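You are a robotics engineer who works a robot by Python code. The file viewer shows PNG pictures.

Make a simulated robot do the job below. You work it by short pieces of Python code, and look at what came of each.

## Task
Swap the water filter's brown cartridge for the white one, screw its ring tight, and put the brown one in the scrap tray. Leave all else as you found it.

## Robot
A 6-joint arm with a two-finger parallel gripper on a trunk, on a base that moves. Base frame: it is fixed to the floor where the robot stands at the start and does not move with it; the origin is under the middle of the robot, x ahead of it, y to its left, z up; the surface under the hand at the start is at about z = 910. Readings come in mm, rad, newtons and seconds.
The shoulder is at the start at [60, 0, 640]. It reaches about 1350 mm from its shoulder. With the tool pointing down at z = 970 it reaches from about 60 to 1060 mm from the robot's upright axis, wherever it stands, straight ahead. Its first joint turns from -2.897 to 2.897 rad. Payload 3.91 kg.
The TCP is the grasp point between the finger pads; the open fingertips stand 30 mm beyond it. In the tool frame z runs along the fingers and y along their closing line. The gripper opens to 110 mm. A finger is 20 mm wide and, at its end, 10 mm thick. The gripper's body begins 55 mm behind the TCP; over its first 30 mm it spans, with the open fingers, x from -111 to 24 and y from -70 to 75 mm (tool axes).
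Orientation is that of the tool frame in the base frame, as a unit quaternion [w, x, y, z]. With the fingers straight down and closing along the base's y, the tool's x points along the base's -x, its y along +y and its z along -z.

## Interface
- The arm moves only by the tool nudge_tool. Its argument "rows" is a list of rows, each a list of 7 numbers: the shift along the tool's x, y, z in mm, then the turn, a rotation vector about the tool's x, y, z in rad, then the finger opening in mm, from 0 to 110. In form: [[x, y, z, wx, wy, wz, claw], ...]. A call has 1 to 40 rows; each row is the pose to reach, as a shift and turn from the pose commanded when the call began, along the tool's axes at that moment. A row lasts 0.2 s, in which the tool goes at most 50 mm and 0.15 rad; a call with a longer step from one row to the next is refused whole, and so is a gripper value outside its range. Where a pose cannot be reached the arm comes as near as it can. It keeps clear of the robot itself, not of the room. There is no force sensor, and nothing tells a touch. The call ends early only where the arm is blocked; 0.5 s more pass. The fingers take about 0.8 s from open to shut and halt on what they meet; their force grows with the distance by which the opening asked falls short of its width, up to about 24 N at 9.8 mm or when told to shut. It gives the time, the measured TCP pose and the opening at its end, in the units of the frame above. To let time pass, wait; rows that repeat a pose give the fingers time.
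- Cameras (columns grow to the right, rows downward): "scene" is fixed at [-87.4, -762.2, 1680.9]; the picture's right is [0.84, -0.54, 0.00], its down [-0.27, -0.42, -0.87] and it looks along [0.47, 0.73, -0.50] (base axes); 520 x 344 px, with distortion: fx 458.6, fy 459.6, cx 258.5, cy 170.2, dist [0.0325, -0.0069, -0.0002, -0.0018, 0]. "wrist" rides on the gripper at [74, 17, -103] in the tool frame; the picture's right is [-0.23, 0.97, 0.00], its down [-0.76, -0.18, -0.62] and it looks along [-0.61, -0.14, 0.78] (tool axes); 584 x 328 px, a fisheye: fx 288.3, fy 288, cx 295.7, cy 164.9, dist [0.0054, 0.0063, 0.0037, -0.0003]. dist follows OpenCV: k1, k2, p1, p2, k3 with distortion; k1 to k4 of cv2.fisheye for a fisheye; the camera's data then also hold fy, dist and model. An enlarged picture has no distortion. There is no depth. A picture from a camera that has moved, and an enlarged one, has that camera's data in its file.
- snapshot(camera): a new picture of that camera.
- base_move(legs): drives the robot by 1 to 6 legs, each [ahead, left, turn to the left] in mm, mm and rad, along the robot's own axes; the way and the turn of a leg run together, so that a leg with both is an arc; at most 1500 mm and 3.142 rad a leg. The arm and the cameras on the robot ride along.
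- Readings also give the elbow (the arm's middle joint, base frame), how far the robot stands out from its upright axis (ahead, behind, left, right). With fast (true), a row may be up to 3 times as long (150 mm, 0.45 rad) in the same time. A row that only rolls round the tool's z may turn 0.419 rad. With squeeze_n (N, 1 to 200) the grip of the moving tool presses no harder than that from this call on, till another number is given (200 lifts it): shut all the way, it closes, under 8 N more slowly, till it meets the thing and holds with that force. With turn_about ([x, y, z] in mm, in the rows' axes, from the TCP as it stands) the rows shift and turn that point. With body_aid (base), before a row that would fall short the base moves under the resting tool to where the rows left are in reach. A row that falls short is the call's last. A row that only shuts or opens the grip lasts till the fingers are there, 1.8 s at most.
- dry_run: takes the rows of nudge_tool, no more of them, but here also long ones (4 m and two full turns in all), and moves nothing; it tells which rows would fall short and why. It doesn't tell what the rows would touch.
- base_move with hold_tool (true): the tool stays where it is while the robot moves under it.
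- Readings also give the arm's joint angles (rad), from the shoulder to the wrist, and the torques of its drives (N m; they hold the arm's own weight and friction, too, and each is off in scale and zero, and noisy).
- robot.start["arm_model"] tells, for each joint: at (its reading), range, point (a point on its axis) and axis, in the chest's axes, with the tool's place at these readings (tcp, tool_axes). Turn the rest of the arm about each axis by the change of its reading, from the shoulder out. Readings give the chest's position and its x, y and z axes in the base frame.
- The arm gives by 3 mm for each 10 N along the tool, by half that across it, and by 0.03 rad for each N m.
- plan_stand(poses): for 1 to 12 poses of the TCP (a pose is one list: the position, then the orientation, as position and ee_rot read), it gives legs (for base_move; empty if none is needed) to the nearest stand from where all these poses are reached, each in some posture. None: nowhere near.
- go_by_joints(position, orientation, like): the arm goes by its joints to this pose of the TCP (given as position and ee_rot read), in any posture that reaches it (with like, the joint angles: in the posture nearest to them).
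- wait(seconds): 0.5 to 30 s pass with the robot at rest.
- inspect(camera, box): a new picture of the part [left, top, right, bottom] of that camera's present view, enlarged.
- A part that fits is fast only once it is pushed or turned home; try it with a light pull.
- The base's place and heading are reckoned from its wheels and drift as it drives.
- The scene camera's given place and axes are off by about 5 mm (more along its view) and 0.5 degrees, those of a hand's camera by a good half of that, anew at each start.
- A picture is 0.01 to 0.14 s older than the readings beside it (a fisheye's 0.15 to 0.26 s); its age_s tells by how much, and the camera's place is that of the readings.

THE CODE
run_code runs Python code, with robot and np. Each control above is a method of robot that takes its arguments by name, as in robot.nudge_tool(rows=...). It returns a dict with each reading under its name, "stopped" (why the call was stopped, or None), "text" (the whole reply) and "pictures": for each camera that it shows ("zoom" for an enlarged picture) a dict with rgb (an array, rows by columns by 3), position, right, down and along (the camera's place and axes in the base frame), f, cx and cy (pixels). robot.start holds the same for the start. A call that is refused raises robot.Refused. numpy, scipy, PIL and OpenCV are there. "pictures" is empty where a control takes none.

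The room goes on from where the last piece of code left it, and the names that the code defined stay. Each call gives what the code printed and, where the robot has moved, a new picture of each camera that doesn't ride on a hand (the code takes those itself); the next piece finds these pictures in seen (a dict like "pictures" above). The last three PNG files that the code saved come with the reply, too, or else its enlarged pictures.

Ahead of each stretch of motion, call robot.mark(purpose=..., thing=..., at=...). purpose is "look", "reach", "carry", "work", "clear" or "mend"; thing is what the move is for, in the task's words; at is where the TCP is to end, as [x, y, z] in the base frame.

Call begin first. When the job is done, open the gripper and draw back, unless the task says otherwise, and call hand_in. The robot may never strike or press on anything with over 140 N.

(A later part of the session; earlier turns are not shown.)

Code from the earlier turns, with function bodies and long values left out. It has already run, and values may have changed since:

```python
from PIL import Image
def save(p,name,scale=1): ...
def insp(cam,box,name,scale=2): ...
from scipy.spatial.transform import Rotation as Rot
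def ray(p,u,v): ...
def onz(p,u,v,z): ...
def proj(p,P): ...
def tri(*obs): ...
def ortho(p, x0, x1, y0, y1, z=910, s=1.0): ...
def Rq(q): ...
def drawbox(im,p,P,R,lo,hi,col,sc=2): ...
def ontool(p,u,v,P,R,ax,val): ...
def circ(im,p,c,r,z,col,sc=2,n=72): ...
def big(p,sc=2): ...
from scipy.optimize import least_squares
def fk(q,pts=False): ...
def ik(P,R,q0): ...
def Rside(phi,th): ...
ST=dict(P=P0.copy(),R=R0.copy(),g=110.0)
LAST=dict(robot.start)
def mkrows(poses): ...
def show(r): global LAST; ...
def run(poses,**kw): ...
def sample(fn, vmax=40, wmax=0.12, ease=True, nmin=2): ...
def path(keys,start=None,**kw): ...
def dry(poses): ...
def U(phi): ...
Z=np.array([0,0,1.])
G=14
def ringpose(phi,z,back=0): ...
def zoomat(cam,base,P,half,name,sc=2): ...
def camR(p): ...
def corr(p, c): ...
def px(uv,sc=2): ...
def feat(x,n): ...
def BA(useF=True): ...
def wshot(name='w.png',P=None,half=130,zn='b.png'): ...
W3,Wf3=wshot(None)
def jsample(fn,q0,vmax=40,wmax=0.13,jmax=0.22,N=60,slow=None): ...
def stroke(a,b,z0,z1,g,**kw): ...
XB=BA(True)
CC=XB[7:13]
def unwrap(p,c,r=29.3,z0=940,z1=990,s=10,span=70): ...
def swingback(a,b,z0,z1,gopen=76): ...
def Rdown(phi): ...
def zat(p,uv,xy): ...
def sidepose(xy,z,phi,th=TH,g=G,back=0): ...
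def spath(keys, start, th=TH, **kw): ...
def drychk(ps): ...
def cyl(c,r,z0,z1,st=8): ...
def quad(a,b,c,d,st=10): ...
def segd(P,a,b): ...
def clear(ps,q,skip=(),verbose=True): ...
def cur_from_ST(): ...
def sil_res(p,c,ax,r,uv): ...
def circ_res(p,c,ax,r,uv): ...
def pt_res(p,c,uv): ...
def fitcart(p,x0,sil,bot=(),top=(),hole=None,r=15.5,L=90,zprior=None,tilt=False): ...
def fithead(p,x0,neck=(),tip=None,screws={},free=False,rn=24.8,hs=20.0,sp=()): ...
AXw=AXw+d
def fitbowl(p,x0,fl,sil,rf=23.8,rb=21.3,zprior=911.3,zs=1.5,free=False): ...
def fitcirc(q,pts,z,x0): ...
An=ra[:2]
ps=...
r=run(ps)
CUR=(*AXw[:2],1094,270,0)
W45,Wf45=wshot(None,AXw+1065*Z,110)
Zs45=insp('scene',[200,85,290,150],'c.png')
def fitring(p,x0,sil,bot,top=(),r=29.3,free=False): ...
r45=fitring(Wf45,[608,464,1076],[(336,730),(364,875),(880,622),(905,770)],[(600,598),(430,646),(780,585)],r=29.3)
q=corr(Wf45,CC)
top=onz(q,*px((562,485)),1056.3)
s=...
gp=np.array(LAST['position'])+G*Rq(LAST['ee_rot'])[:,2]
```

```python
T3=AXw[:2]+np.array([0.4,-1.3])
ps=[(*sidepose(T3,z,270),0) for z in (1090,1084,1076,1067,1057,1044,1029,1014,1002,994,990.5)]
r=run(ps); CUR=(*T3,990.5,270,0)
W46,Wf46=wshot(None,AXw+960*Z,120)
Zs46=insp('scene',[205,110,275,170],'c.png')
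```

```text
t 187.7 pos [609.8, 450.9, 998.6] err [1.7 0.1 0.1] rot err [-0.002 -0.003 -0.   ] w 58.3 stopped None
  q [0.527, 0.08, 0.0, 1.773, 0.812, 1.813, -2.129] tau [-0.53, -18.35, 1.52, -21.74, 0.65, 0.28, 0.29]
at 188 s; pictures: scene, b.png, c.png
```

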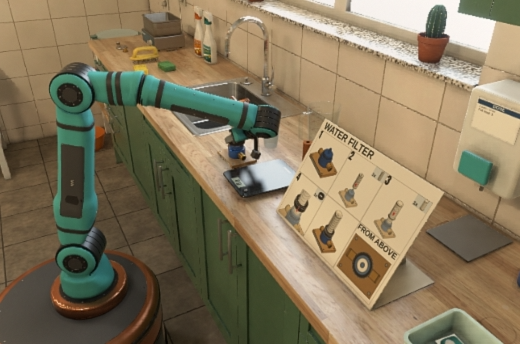

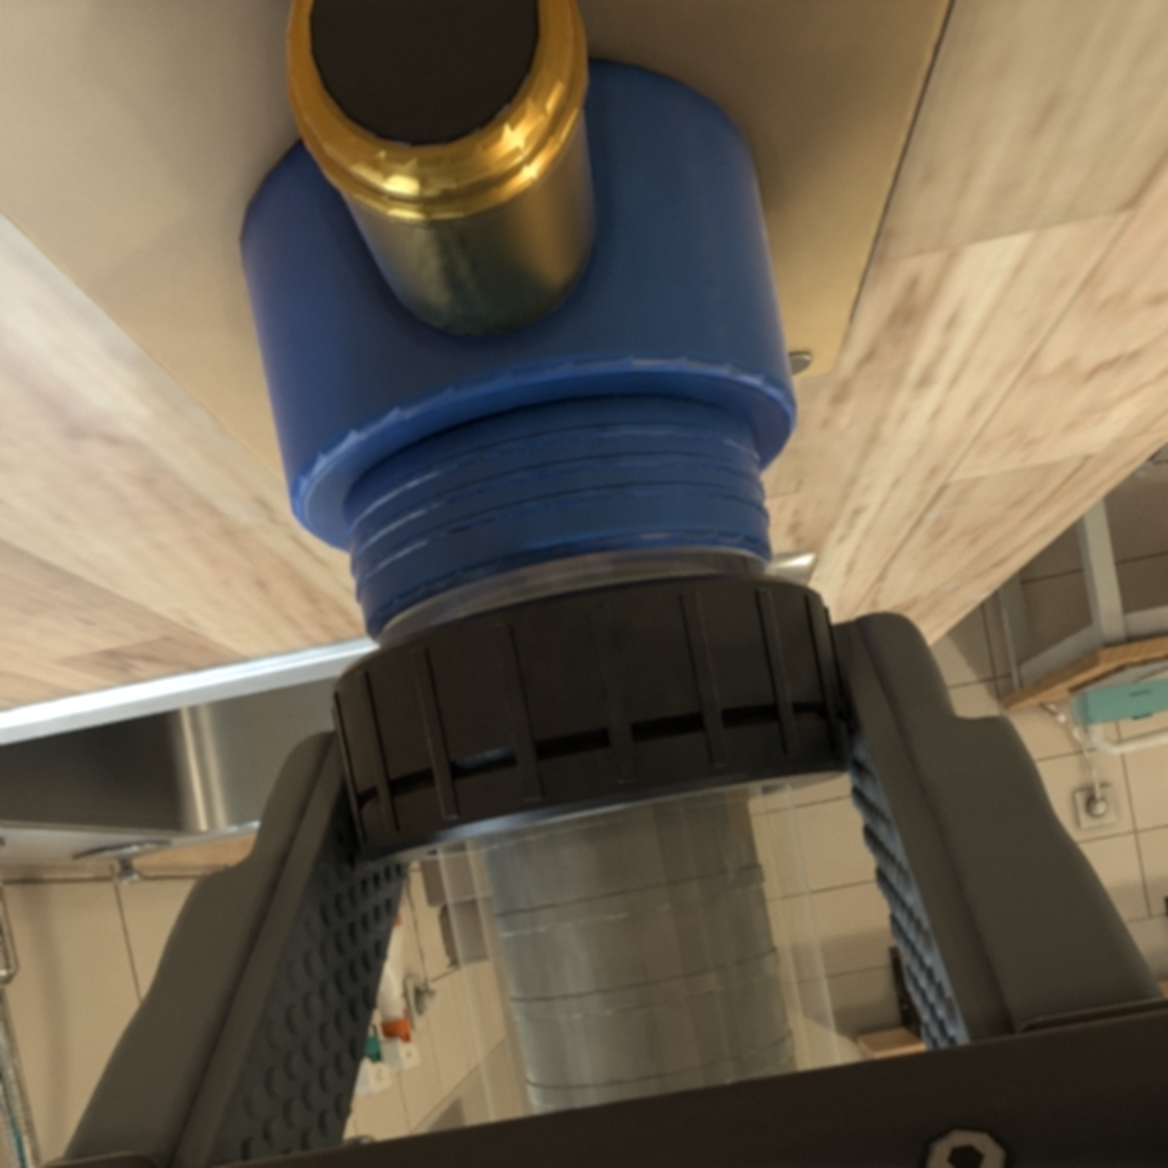

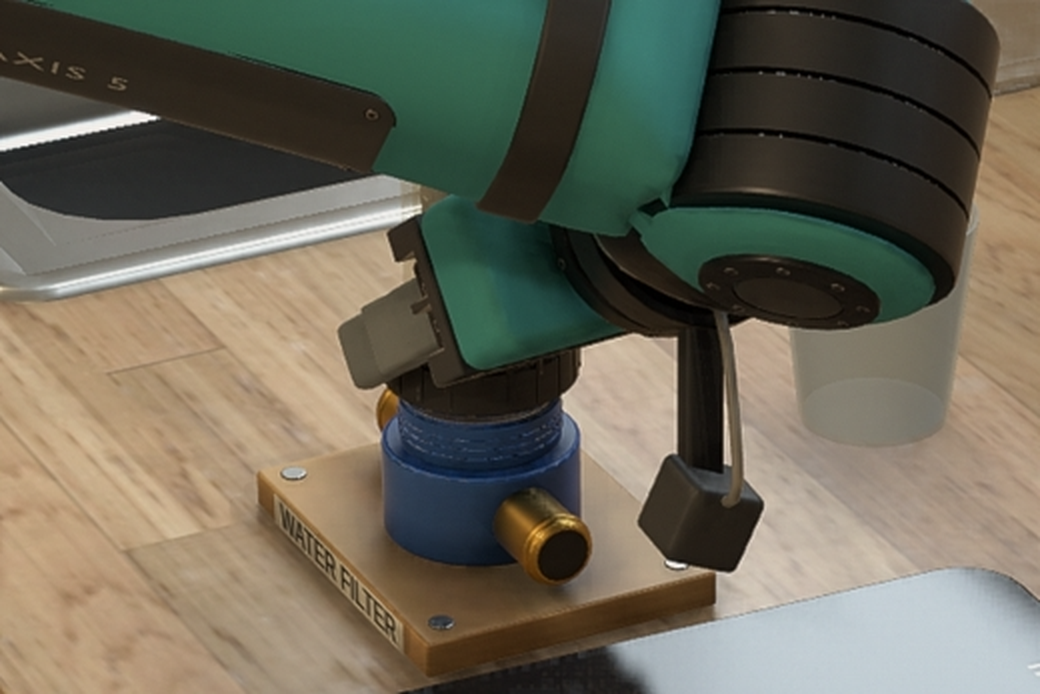

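```python
def fitbody(p,x0,sil,r=29.3):
    q=corr(p,CC); s=least_squares(lambda x:[sil_res(q,np.r_[x,940],Z,r,u) for u in sil],x0); print('body',s.x,s.fun.round(2)); return s.x
fitbody(Wf3,[607,470],[(296,370),(335,570),(790,410),(804,490)])
hb=fitbody(Wf46,[607,464],[(243,260),(290,490),(759,180),(793,395)])
r46=fitring(Wf46,[608,464,971],[(333,715),(357,845),(829,615),(851,750)],[(600,585),(430,631),(740,574)])
print('ring - body',r46[:2]-hb)
Image.fromarray(unwrap(Wf46,hb,z0=945,z1=995)).save('a.png')
```

```text
body [607.681 471.58 ] [-0.11  0.11  0.04 -0.04]
body [609.722 461.86 ] [ 0.04 -0.04  0.25 -0.25]
ring [610.404 462.887 971.616  29.3  ] [-0.4  0.5  0.5 -0.6  0.8 -0.9  0.1 -0. ]
ring - body [0.682 1.027]
at 188 s; pictures: a.png
```

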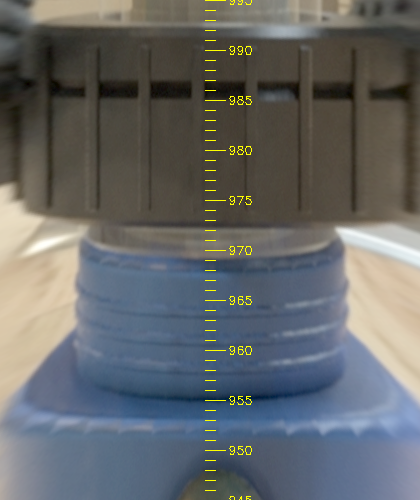

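```python
AX=np.array([607.6,463.7,0.])
def stroke2(a,b,z0,z1,g,off=0.0,**kw):
    return jsample(lambda s:(*sidepose(AX+off*U(a+(b-a)*s),z0+(z1-z0)*s,a+(b-a)*s),g),LAST['joint angles'],**kw)
robot.mark(purpose='work',thing='ring',at=list(sidepose(AX,982,91)[0]))
r=run([(*sidepose(AX+0.7*U(270),z,270),0) for z in (989,986.5,984)])
W47,Wf47=wshot(None,AX+960*Z,120,'c.png')
ps=stroke2(270,91,984,982.3,0,off=0.7); clear(ps,LAST['joint angles'],skip=('ring','head','white')); drychk(ps)
r=run(ps)
W48,Wf48=wshot(None,AX+960*Z,120)
Image.fromarray(np.hstack([unwrap(p,AX,z0=945,z1=995) for p in (Wf46,Wf47,Wf48)])).save('a.png')
```

```text
t 188.7 pos [608.3, 451.0, 992.6] err [ 0.7 -0.5  0.6] rot err [-0.002 -0.001  0.001] w 58.3 stopped None
  q [0.527, 0.082, 0.0, 1.782, 0.81, 1.806, -2.138] tau [-2.39, -18.96, 1.09, -22.27, 1.18, 0.06, 0.12]
{'glass': (61, 'hand0', 30), 'scale': (37, 'hand3', 1), 'bowl': (0, 'hand5', 0)} | q min [-0.08 -0.34  0.    1.8  -1.03  0.34 -2.11] max [0.57 0.07 0.   2.19 1.03 1.78 1.86]
31 rows; every row is in reach
t 195.1 pos [609.7, 475.7, 991.4] err [ 2.3 -0.2  1.1] rot err [-0.004  0.005  0.007] w 58.1 stopped None
  q [-0.077, -0.07, 0.0, 1.951, -0.976, 1.429, 1.848] tau [-0.64, -15.54, 1.07, -22.37, -1.29, 0.04, 0.41]
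at 195 s; pictures: scene, c.png, b.png, a.png
```

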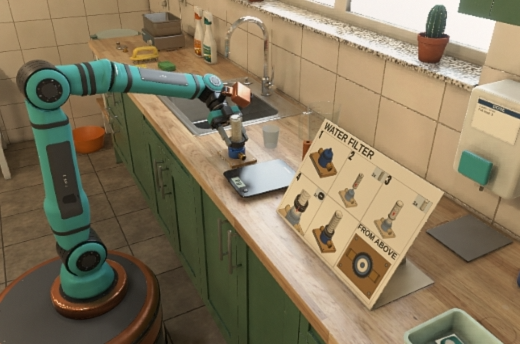

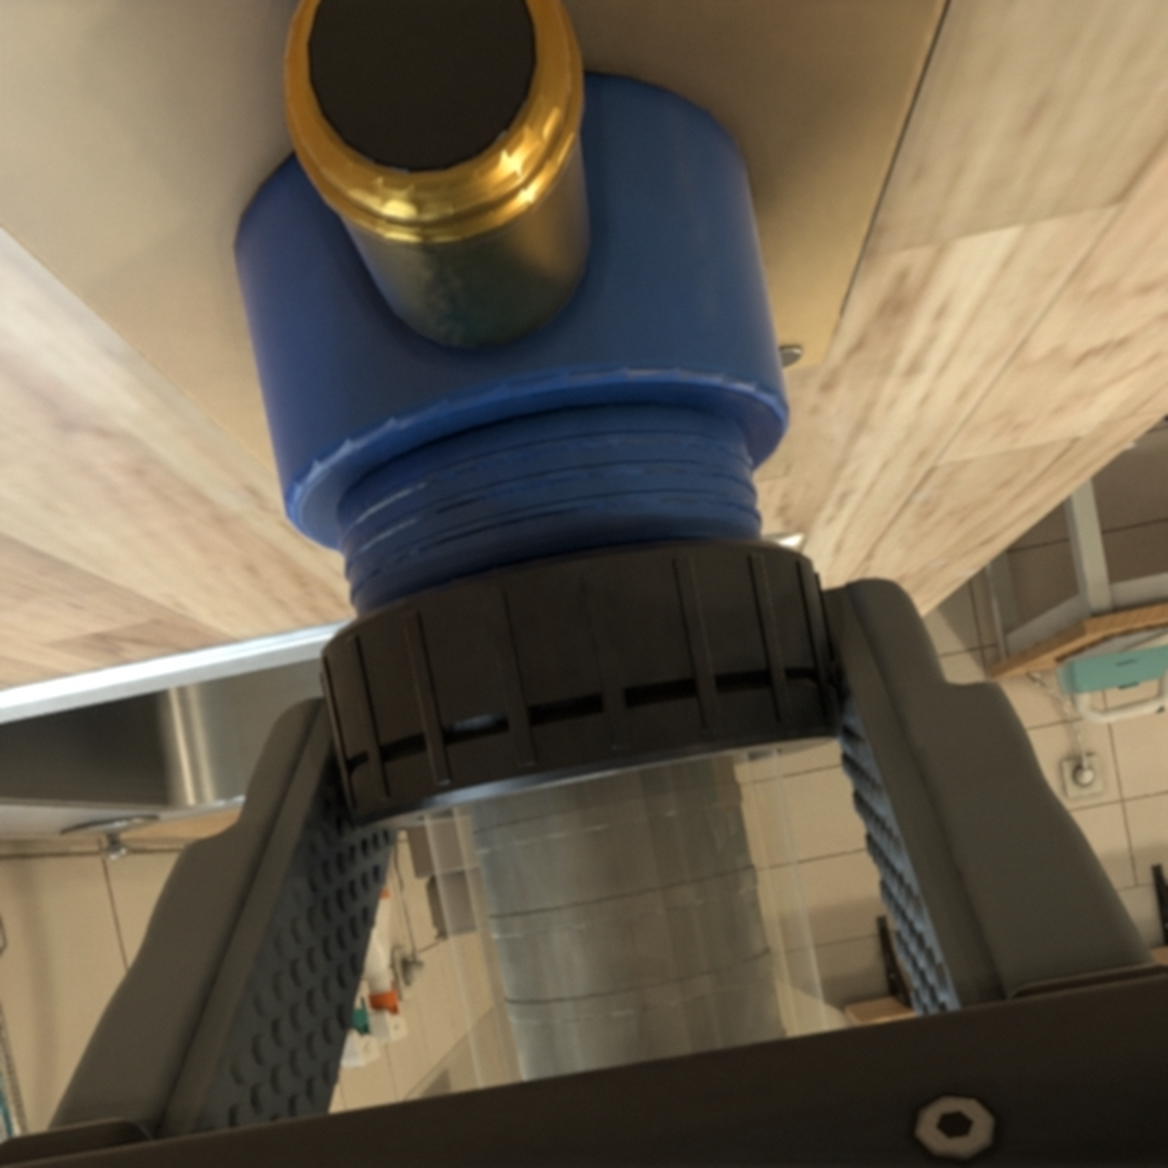

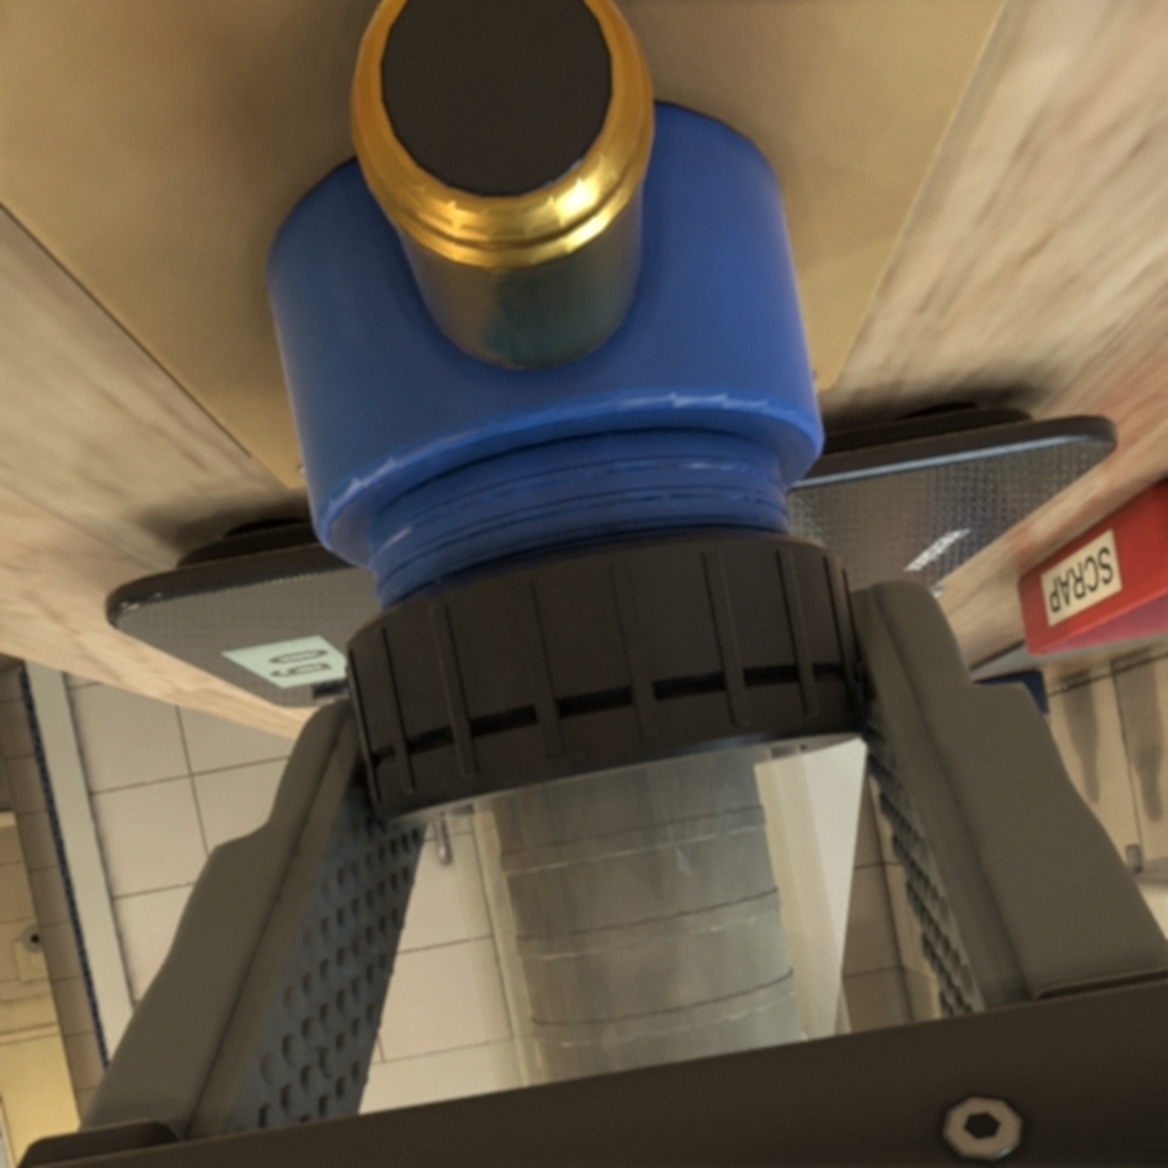

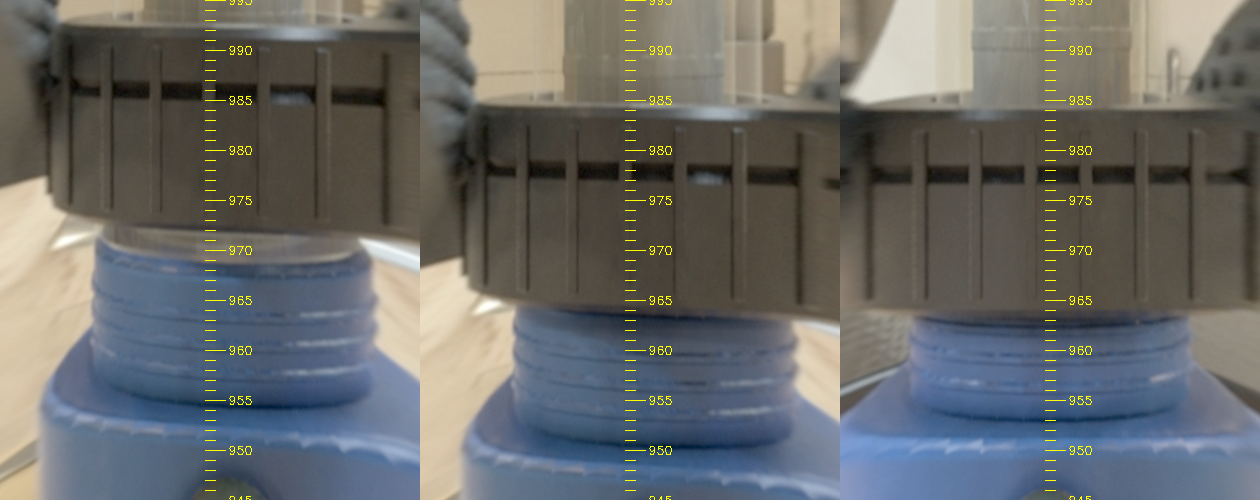

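```python
r=run([(*sidepose(AX+0.7*U(91),z,91),0) for z in (984,985.8)])
W49,Wf49=wshot(None,AX+960*Z,120)
Image.fromarray(np.hstack([unwrap(p,AX,z0=945,z1=995) for p in (Wf48,Wf49)])).save('a.png')
import os; os.remove('b.png')
```

```text
t 195.6 pos [609.8, 475.7, 991.5] err [ 2.4 -0.2 -2.3] rot err [-0.     0.007  0.005] w 58.1 stopped None
  q [-0.077, -0.07, 0.0, 1.951, -0.974, 1.431, 1.848] tau [-0.36, -15.64, 1.02, -25.68, -2.42, -0.2, 0.61]
at 196 s; pictures: scene, a.png
```

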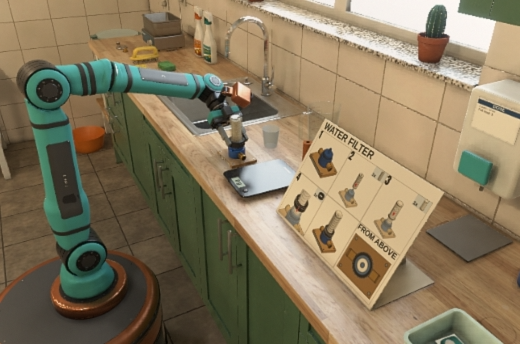

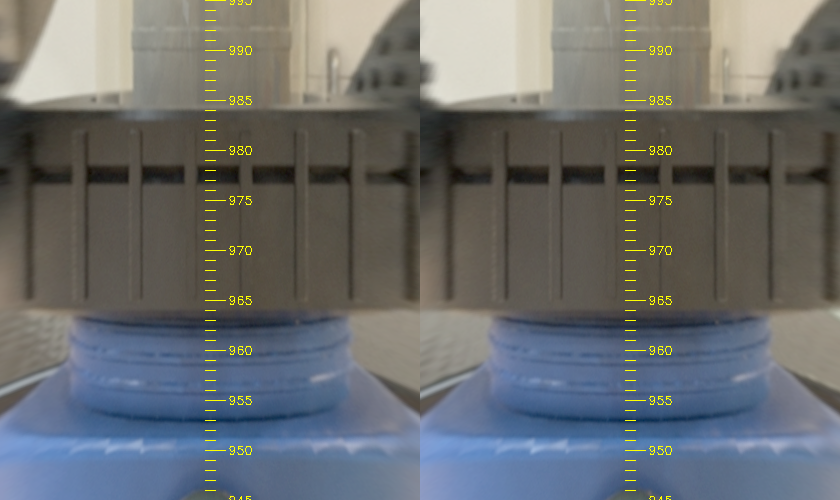

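```python
AX=np.array([608.4,463.6,0.])
def mkrows(poses):
    P,R=ST['P'],ST['R']; rows=[]; prev=np.zeros(3)
    for p,r,g in poses:
        v=Rot.from_matrix(R.T@r).as_rotvec(); n=np.linalg.norm(v)
        if n>1e-6:
            alt=v*(1-2*np.pi/n)
            if np.linalg.norm(alt-prev)<np.linalg.norm(v-prev): v=alt
        prev=v; rows.append([*map(float,R.T@(p-P)),*map(float,v),float(g)])
    return rows
def cycle(a0,z0,zg,a1=275,a2=80,dz=1.65):
    ps=[(*sidepose(AX,z0,a0),76)]+stroke2(a0,a1,z0,zg,76,wmax=0.14,jmax=0.26); ps+=[(ps[-1][0],ps[-1][1],0)]
    drychk(ps); robot.mark(purpose='reach',thing='ring',at=list(ps[-1][0]))
    r=run(ps); assert not r['stopped'] and 55<r['gripper_width']<60
    Wa,Za=wshot(None,AX+957*Z,120,'c.png')
    ps=stroke2(a1,a2,zg,zg-dz,0); drychk(ps); robot.mark(purpose='work',thing='ring',at=list(ps[-1][0]))
    r=run(ps)
    Wb,Zb=wshot(None,AX+957*Z,120)
    os.remove('c.png')
    return Za,Zb
Za,Zb=cycle(91,983,975.5)
Image.fromarray(np.hstack([unwrap(p,AX) for p in (Wf49,Za,Zb)])).save('a.png'); Zprev=Zb
```

```text
31 rows; every row is in reach
t 202.9 pos [610.6, 452.8, 984.5] err [1.2 0.6 1. ] rot err [ 0.002 -0.002 -0.004] w 57.7 stopped None
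  q [0.515, 0.105, 0.0, 1.772, 0.775, 1.848, -2.197] tau [0.42, -20.34, 0.99, -20.06, 0.15, 0.66, 0.22]
33 rows; every row is in reach
t 209.9 pos [612.4, 474.4, 982.8] err [ 2.  -0.5  0.9] rot err [-0.004  0.006 -0.001] w 57.5 stopped None
  q [-0.066, -0.007, 0.0, 1.902, -0.925, 1.569, 1.965] tau [-2.25, -15.68, 1.24, -21.01, -0.89, 0.11, 0.3]
at 210 s; pictures: scene, b.png, a.png
```

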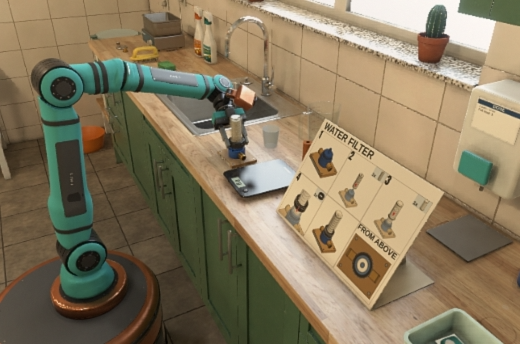

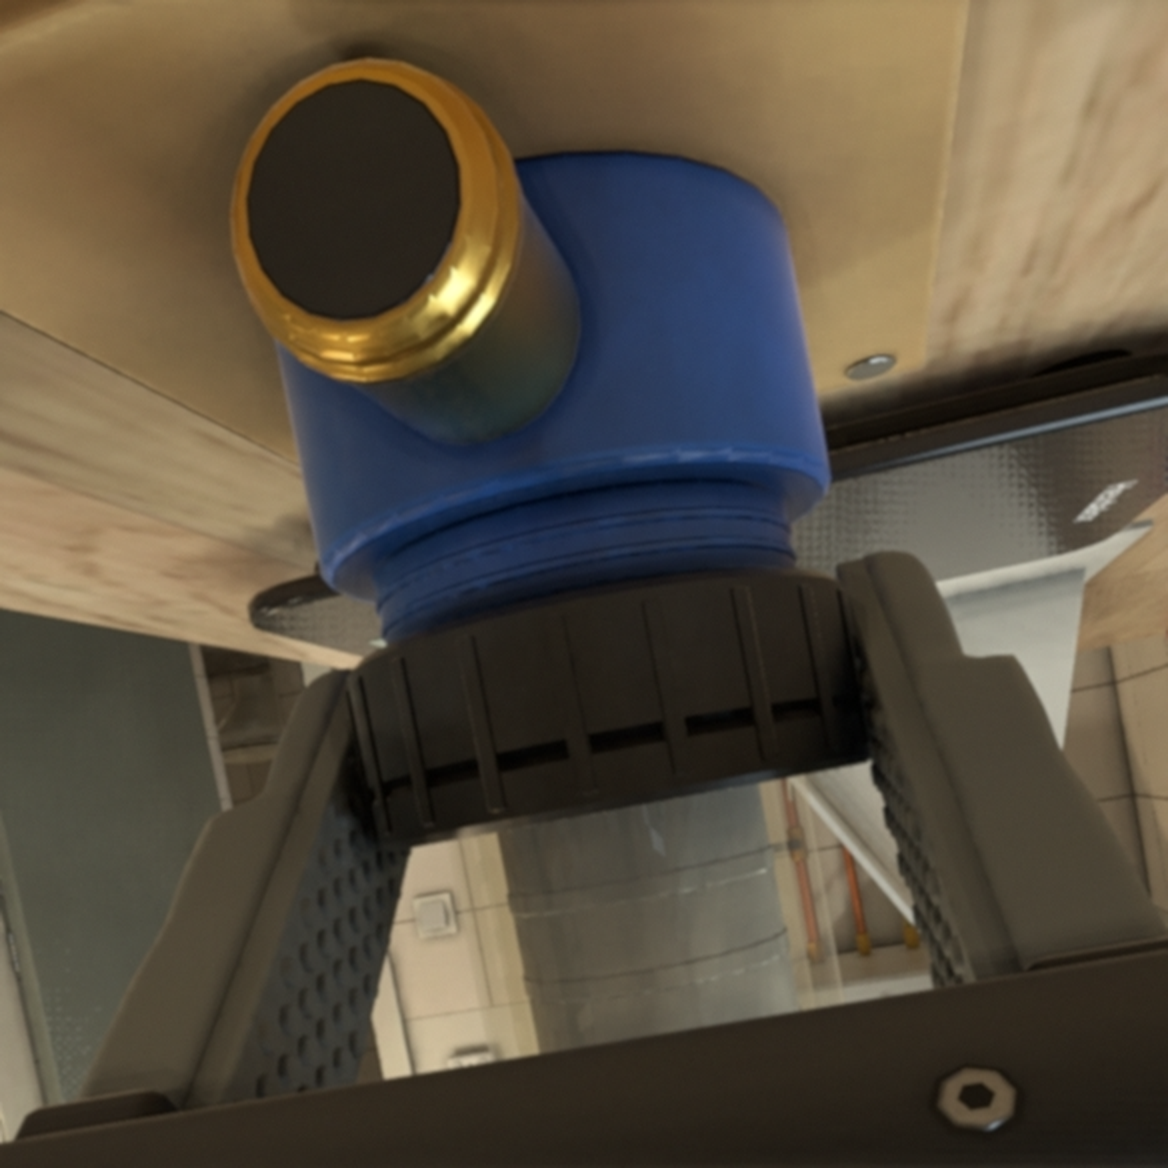

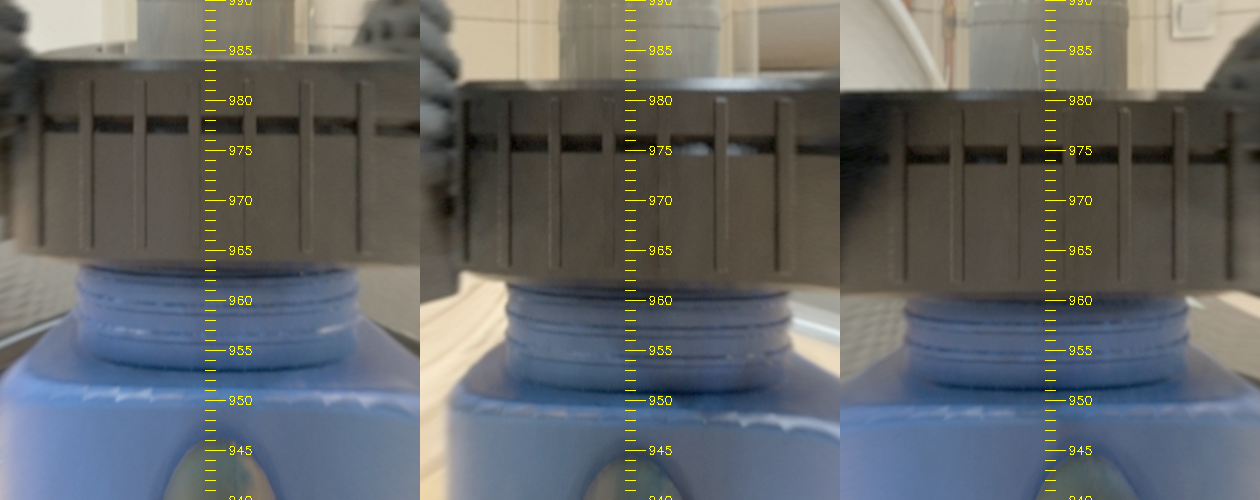

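```python
AX=np.array([608.9,463.6,0.])
Za,Zb=cycle(80,974.2,973.9)
Zc,Zd=cycle(80,972.5,972.2)
Image.fromarray(np.hstack([unwrap(p,AX) for p in (Zprev,Zb,Zd)])).save('a.png'); Zprev=Zd
```

```text
32 rows; every row is in reach
t 217.7 pos [610.1, 449.9, 982.4] err [ 0.2 -2.3  0.5] rot err [-0.002 -0.002 -0.001] w 58.2 stopped None
  q [0.515, 0.108, 0.0, 1.77, 0.771, 1.847, -2.199] tau [0.16, -18.41, 1.53, -21.57, 0.49, -0.13, 0.21]
33 rows; every row is in reach
t 224.7 pos [611.0, 476.8, 981.5] err [0.1 1.9 1.2] rot err [-0.     0.002  0.004] w 57.8 stopped None
  q [-0.068, -0.009, 0.0, 1.906, -0.925, 1.562, 1.967] tau [-3.35, -14.76, 0.83, -22.39, -0.79, -0.46, 0.22]
32 rows; every row is in reach
t 232.4 pos [610.4, 451.3, 980.7] err [ 0.5 -0.9  0.5] rot err [-0.    -0.001  0.   ] w 58.1 stopped None
  q [0.513, 0.108, 0.0, 1.773, 0.771, 1.845, -2.201] tau [-2.86, -18.42, 1.28, -21.1, 1.08, -0.18, 0.3]
33 rows; every row is in reach
t 239.4 pos [611.1, 475.1, 980.7] err [0.2 0.2 2.1] rot err [-0.001  0.003  0.005] w 58.0 stopped None
  q [-0.068, -0.007, 0.0, 1.908, -0.925, 1.56, 1.969] tau [-3.11, -14.48, 1.29, -21.19, -0.78, -0.97, 0.41]
at 239 s; pictures: scene, b.png, a.png
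```

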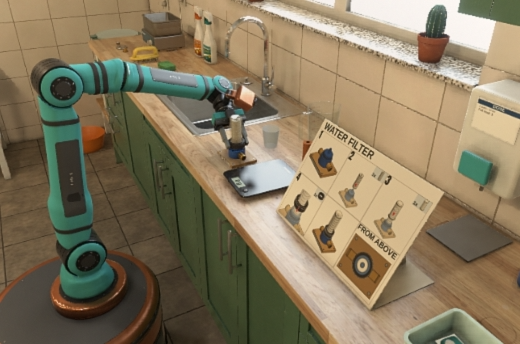

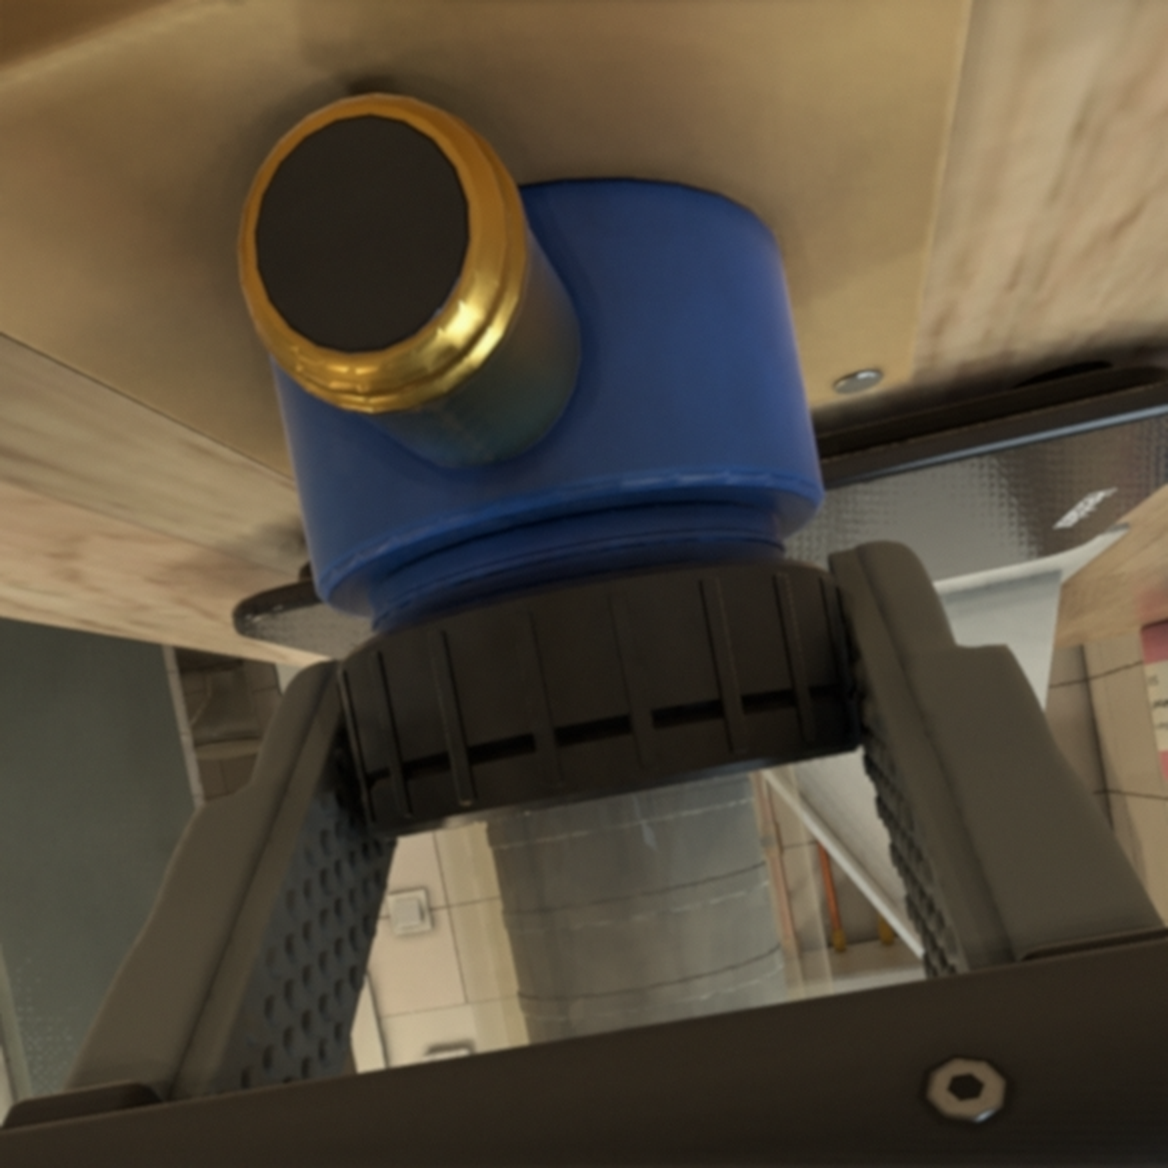

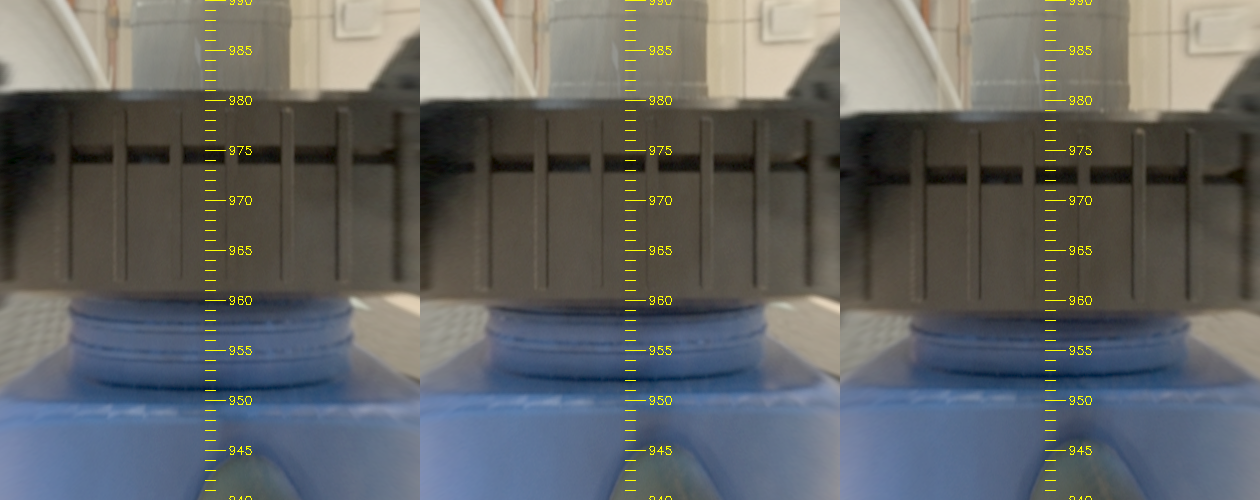

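```python
Za,Zb=cycle(80,971,970.6)
Image.fromarray(np.hstack([unwrap(Zprev,AX),unwrap(Zb,AX),unwrap(Wf3,XB[:2])])).save('a.png'); Zprev=Zb
```

```text
32 rows; every row is in reach
t 247.2 pos [610.5, 452.3, 979.4] err [0.6 0.1 0.8] rot err [-0.001  0.001  0.003] w 57.3 stopped None
  q [0.513, 0.11, 0.0, 1.775, 0.77, 1.845, -2.201] tau [-3.31, -17.67, 0.84, -23.23, 1.42, -0.88, 0.23]
33 rows; every row is in reach
t 254.1 pos [611.2, 474.4, 978.9] err [ 0.3 -0.5  1.9] rot err [0.003 0.001 0.003] w 57.3 stopped None
  q [-0.068, -0.007, 0.0, 1.909, -0.922, 1.557, 1.97] tau [-3.29, -14.76, 0.87, -21.52, -0.91, -0.86, 0.25]
at 254 s; pictures: scene, b.png, a.png
```

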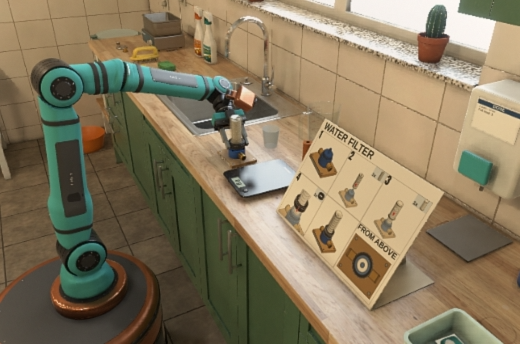

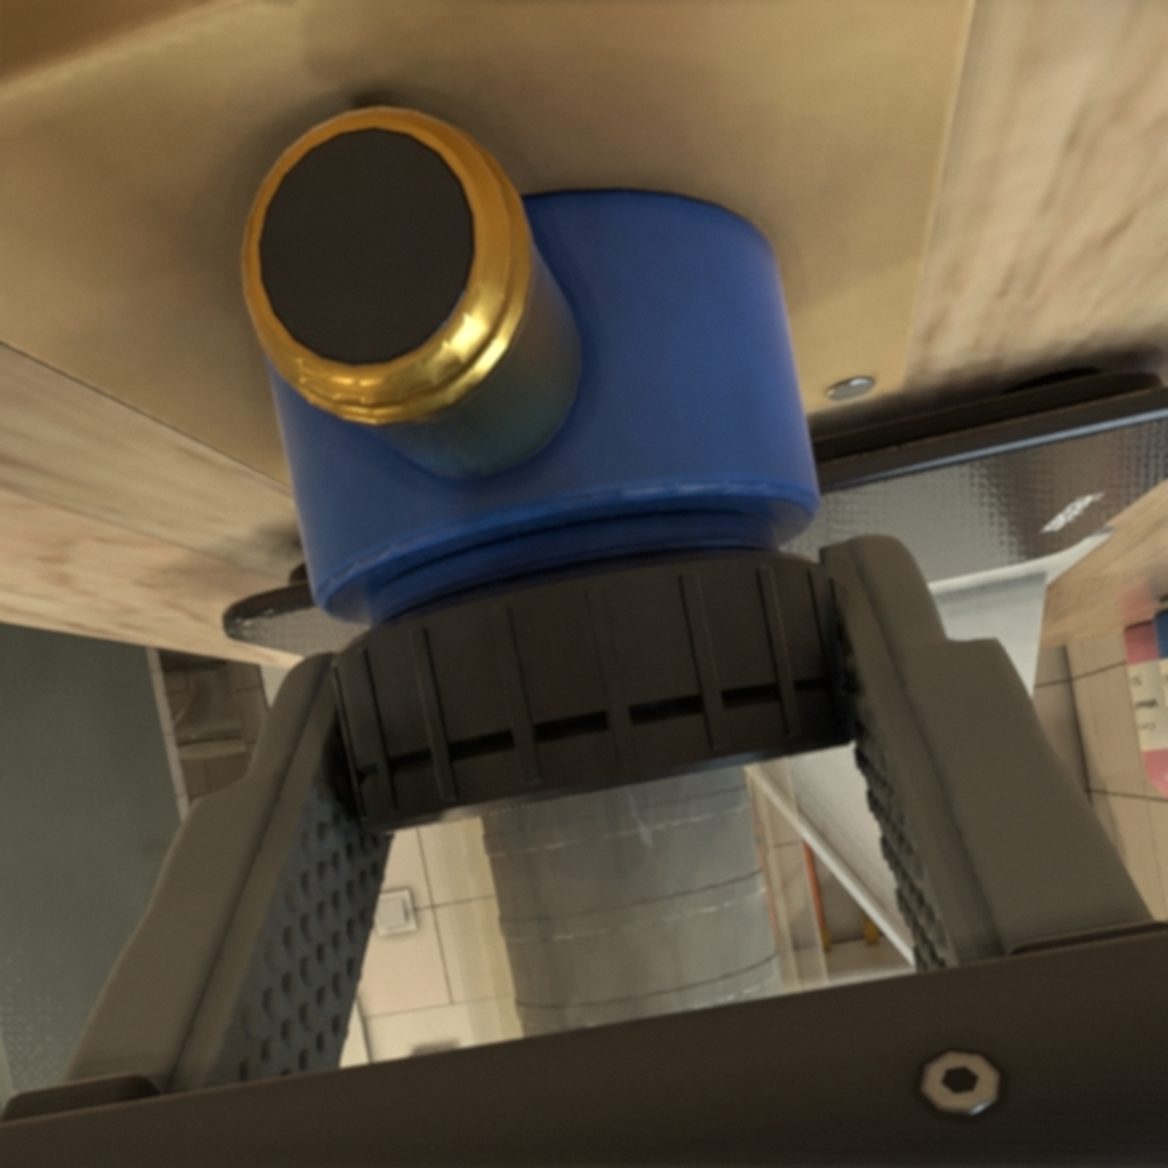

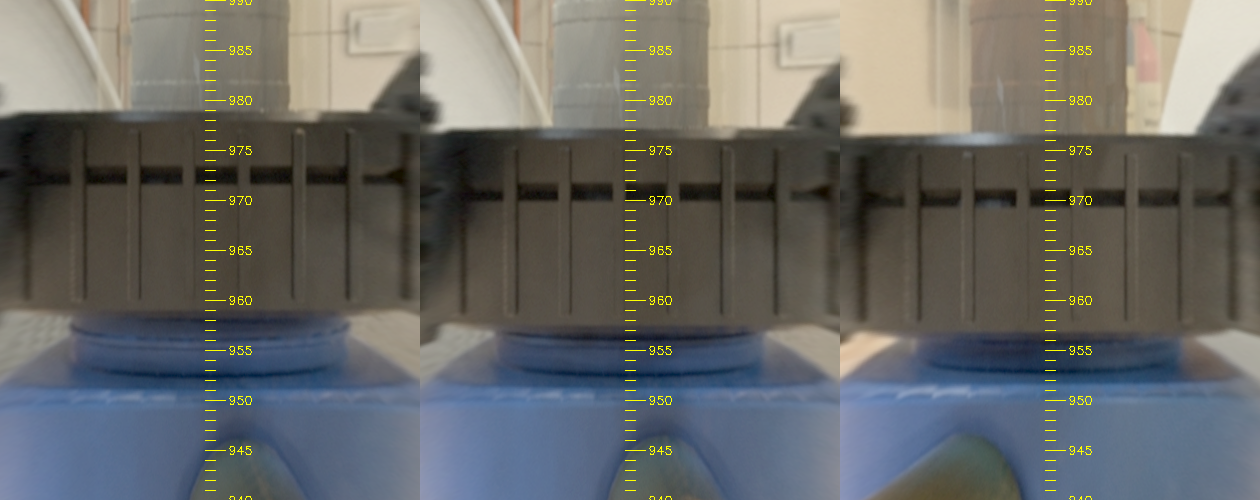

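```python
zg=969.2
ps=[(*sidepose(AX,969.5,80),76)]+stroke2(80,260,969.5,zg,76,wmax=0.14,jmax=0.26); ps+=[(ps[-1][0],ps[-1][1],0)]
drychk(ps); robot.mark(purpose='reach',thing='ring',at=list(ps[-1][0]))
r=run(ps); assert not r['stopped'] and 55<r['gripper_width']<60
def ribs(): return robot.inspect(camera='wrist',box=[210,60,380,170])['pictures']['zoom']
RB=[ribs()]
ps=stroke2(260,135,zg,zg-1.0,0); drychk(ps); robot.mark(purpose='work',thing='ring',at=list(ps[-1][0]))
r=run(ps); RB.append(ribs())
def gam(a): return (255*(a/255.)**0.6).astype(np.uint8)
def ribimg(L): Image.fromarray(np.vstack([gam(big(p,1.5))[230:680] for p in L])).save('c.png')
ribimg(RB)
Wb,Zb=wshot(None,AX+957*Z,120)
Image.fromarray(np.hstack([unwrap(Zprev,AX),unwrap(Zb,AX),unwrap(Wf3,XB[:2])])).save('a.png'); Zprev=Zb
```

```text
31 rows; every row is in reach
t 261.7 pos [607.3, 452.1, 977.3] err [ 0.4 -0.2  0.1] rot err [-0.003 -0.     0.   ] w 57.3 stopped None
  q [0.548, 0.042, 0.0, 1.857, 0.867, 1.676, -2.063] tau [-3.11, -16.98, 1.51, -22.38, 1.04, -0.39, 0.15]
24 rows; every row is in reach
t 266.9 pos [601.6, 472.0, 976.8] err [0.8 0.3 0.6] rot err [ 0.002 -0.002  0.012] w 57.6 stopped None
  q [0.035, -0.278, 0.0, 2.164, -0.993, 0.709, 1.339] tau [-5.2, -5.11, 1.31, -24.47, -0.55, -1.62, 0.49]
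at 267 s; pictures: scene, c.png, b.png, a.png
```

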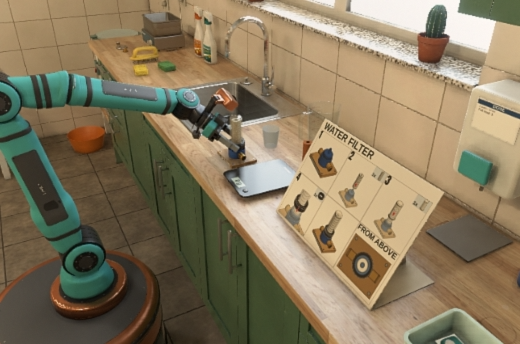

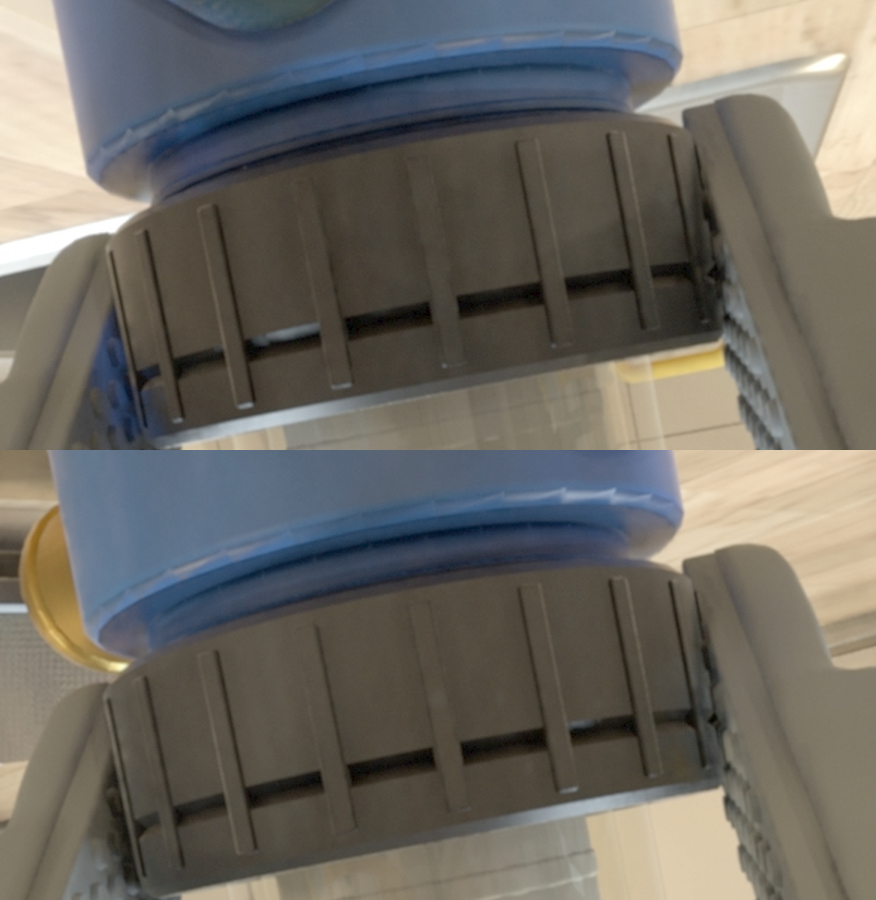

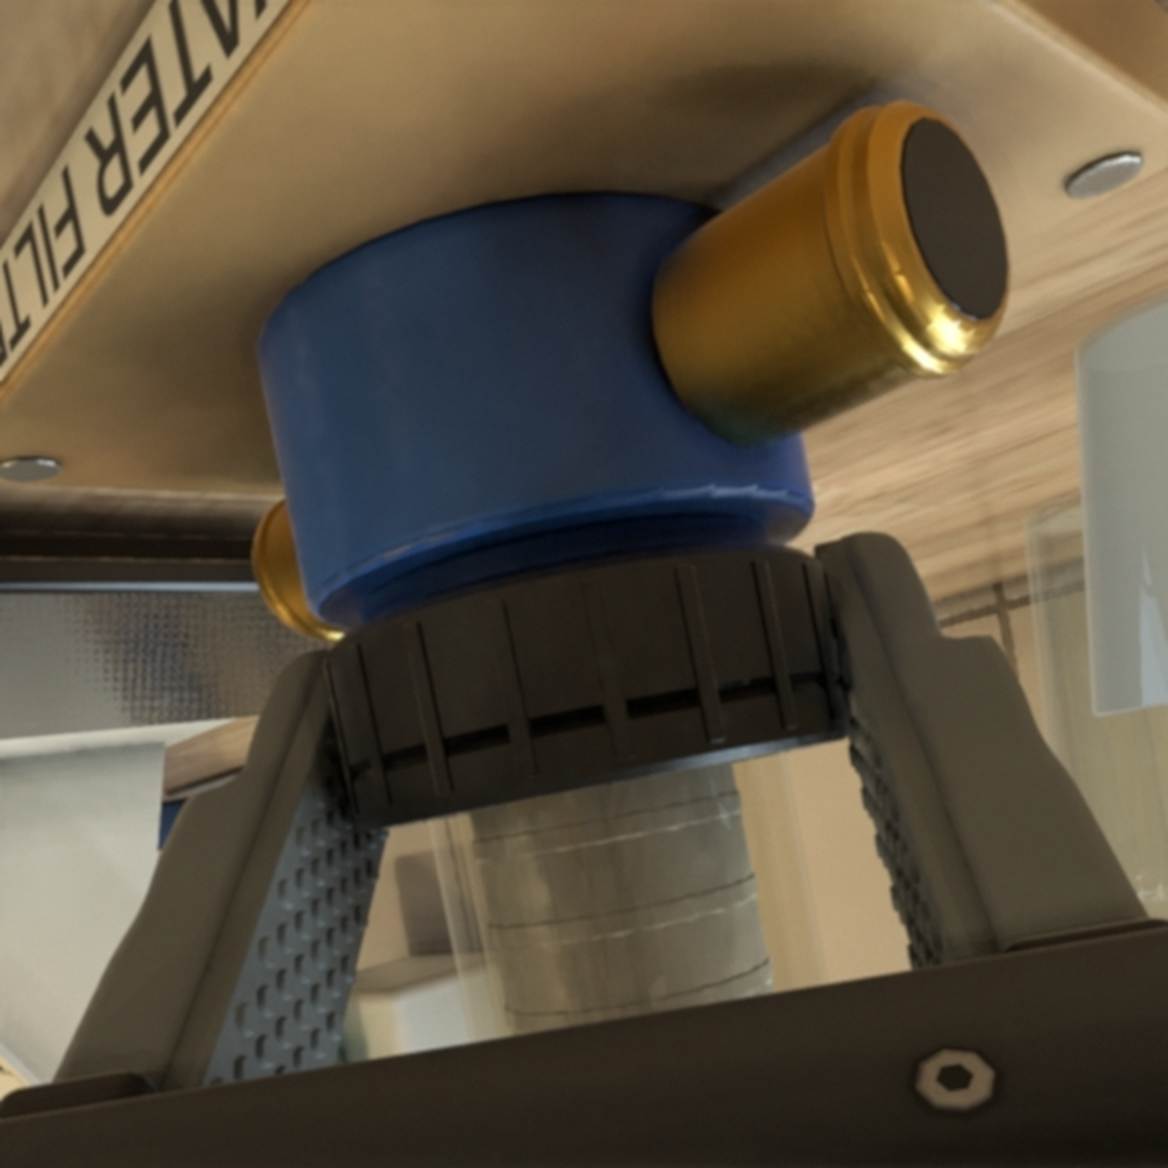

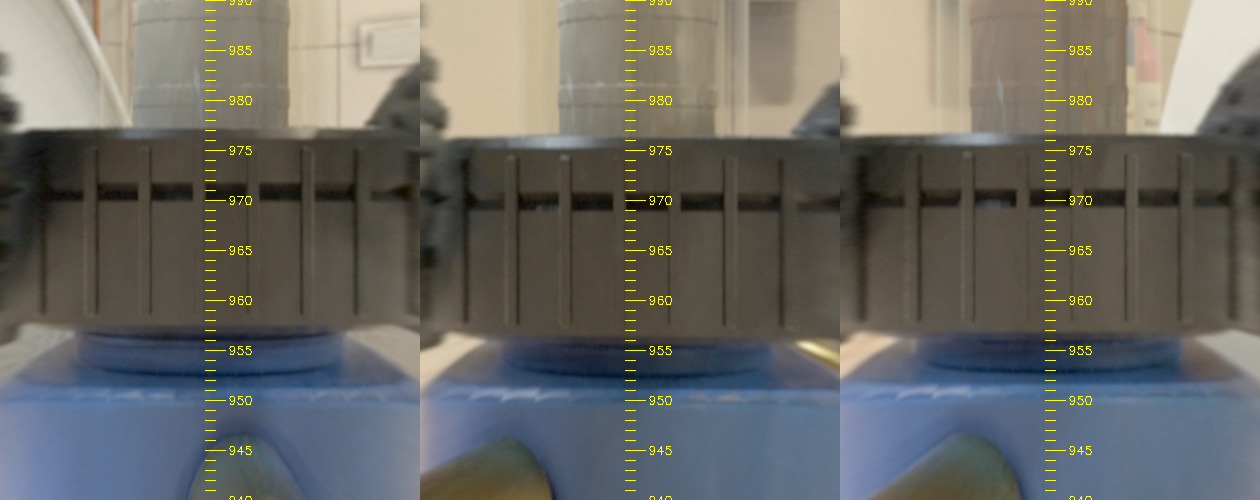

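```python
ps=[(*sidepose(AX,968.1,a),0) for a in (133,130,127,124.5,123)]
r=run(ps); RB.append(ribs()); ribimg(RB[-2:])
```

```text
t 268.2 pos [604.1, 472.3, 977.3] err [ 1.4 -0.9  1.2] rot err [ 0.001 -0.002  0.032] w 57.7 stopped None
  q [-0.014, -0.232, 0.0, 2.129, -1.042, 0.892, 1.513] tau [-4.64, -6.84, 1.28, -22.53, -0.29, -0.87, 0.66]
at 268 s; pictures: scene, c.png
```

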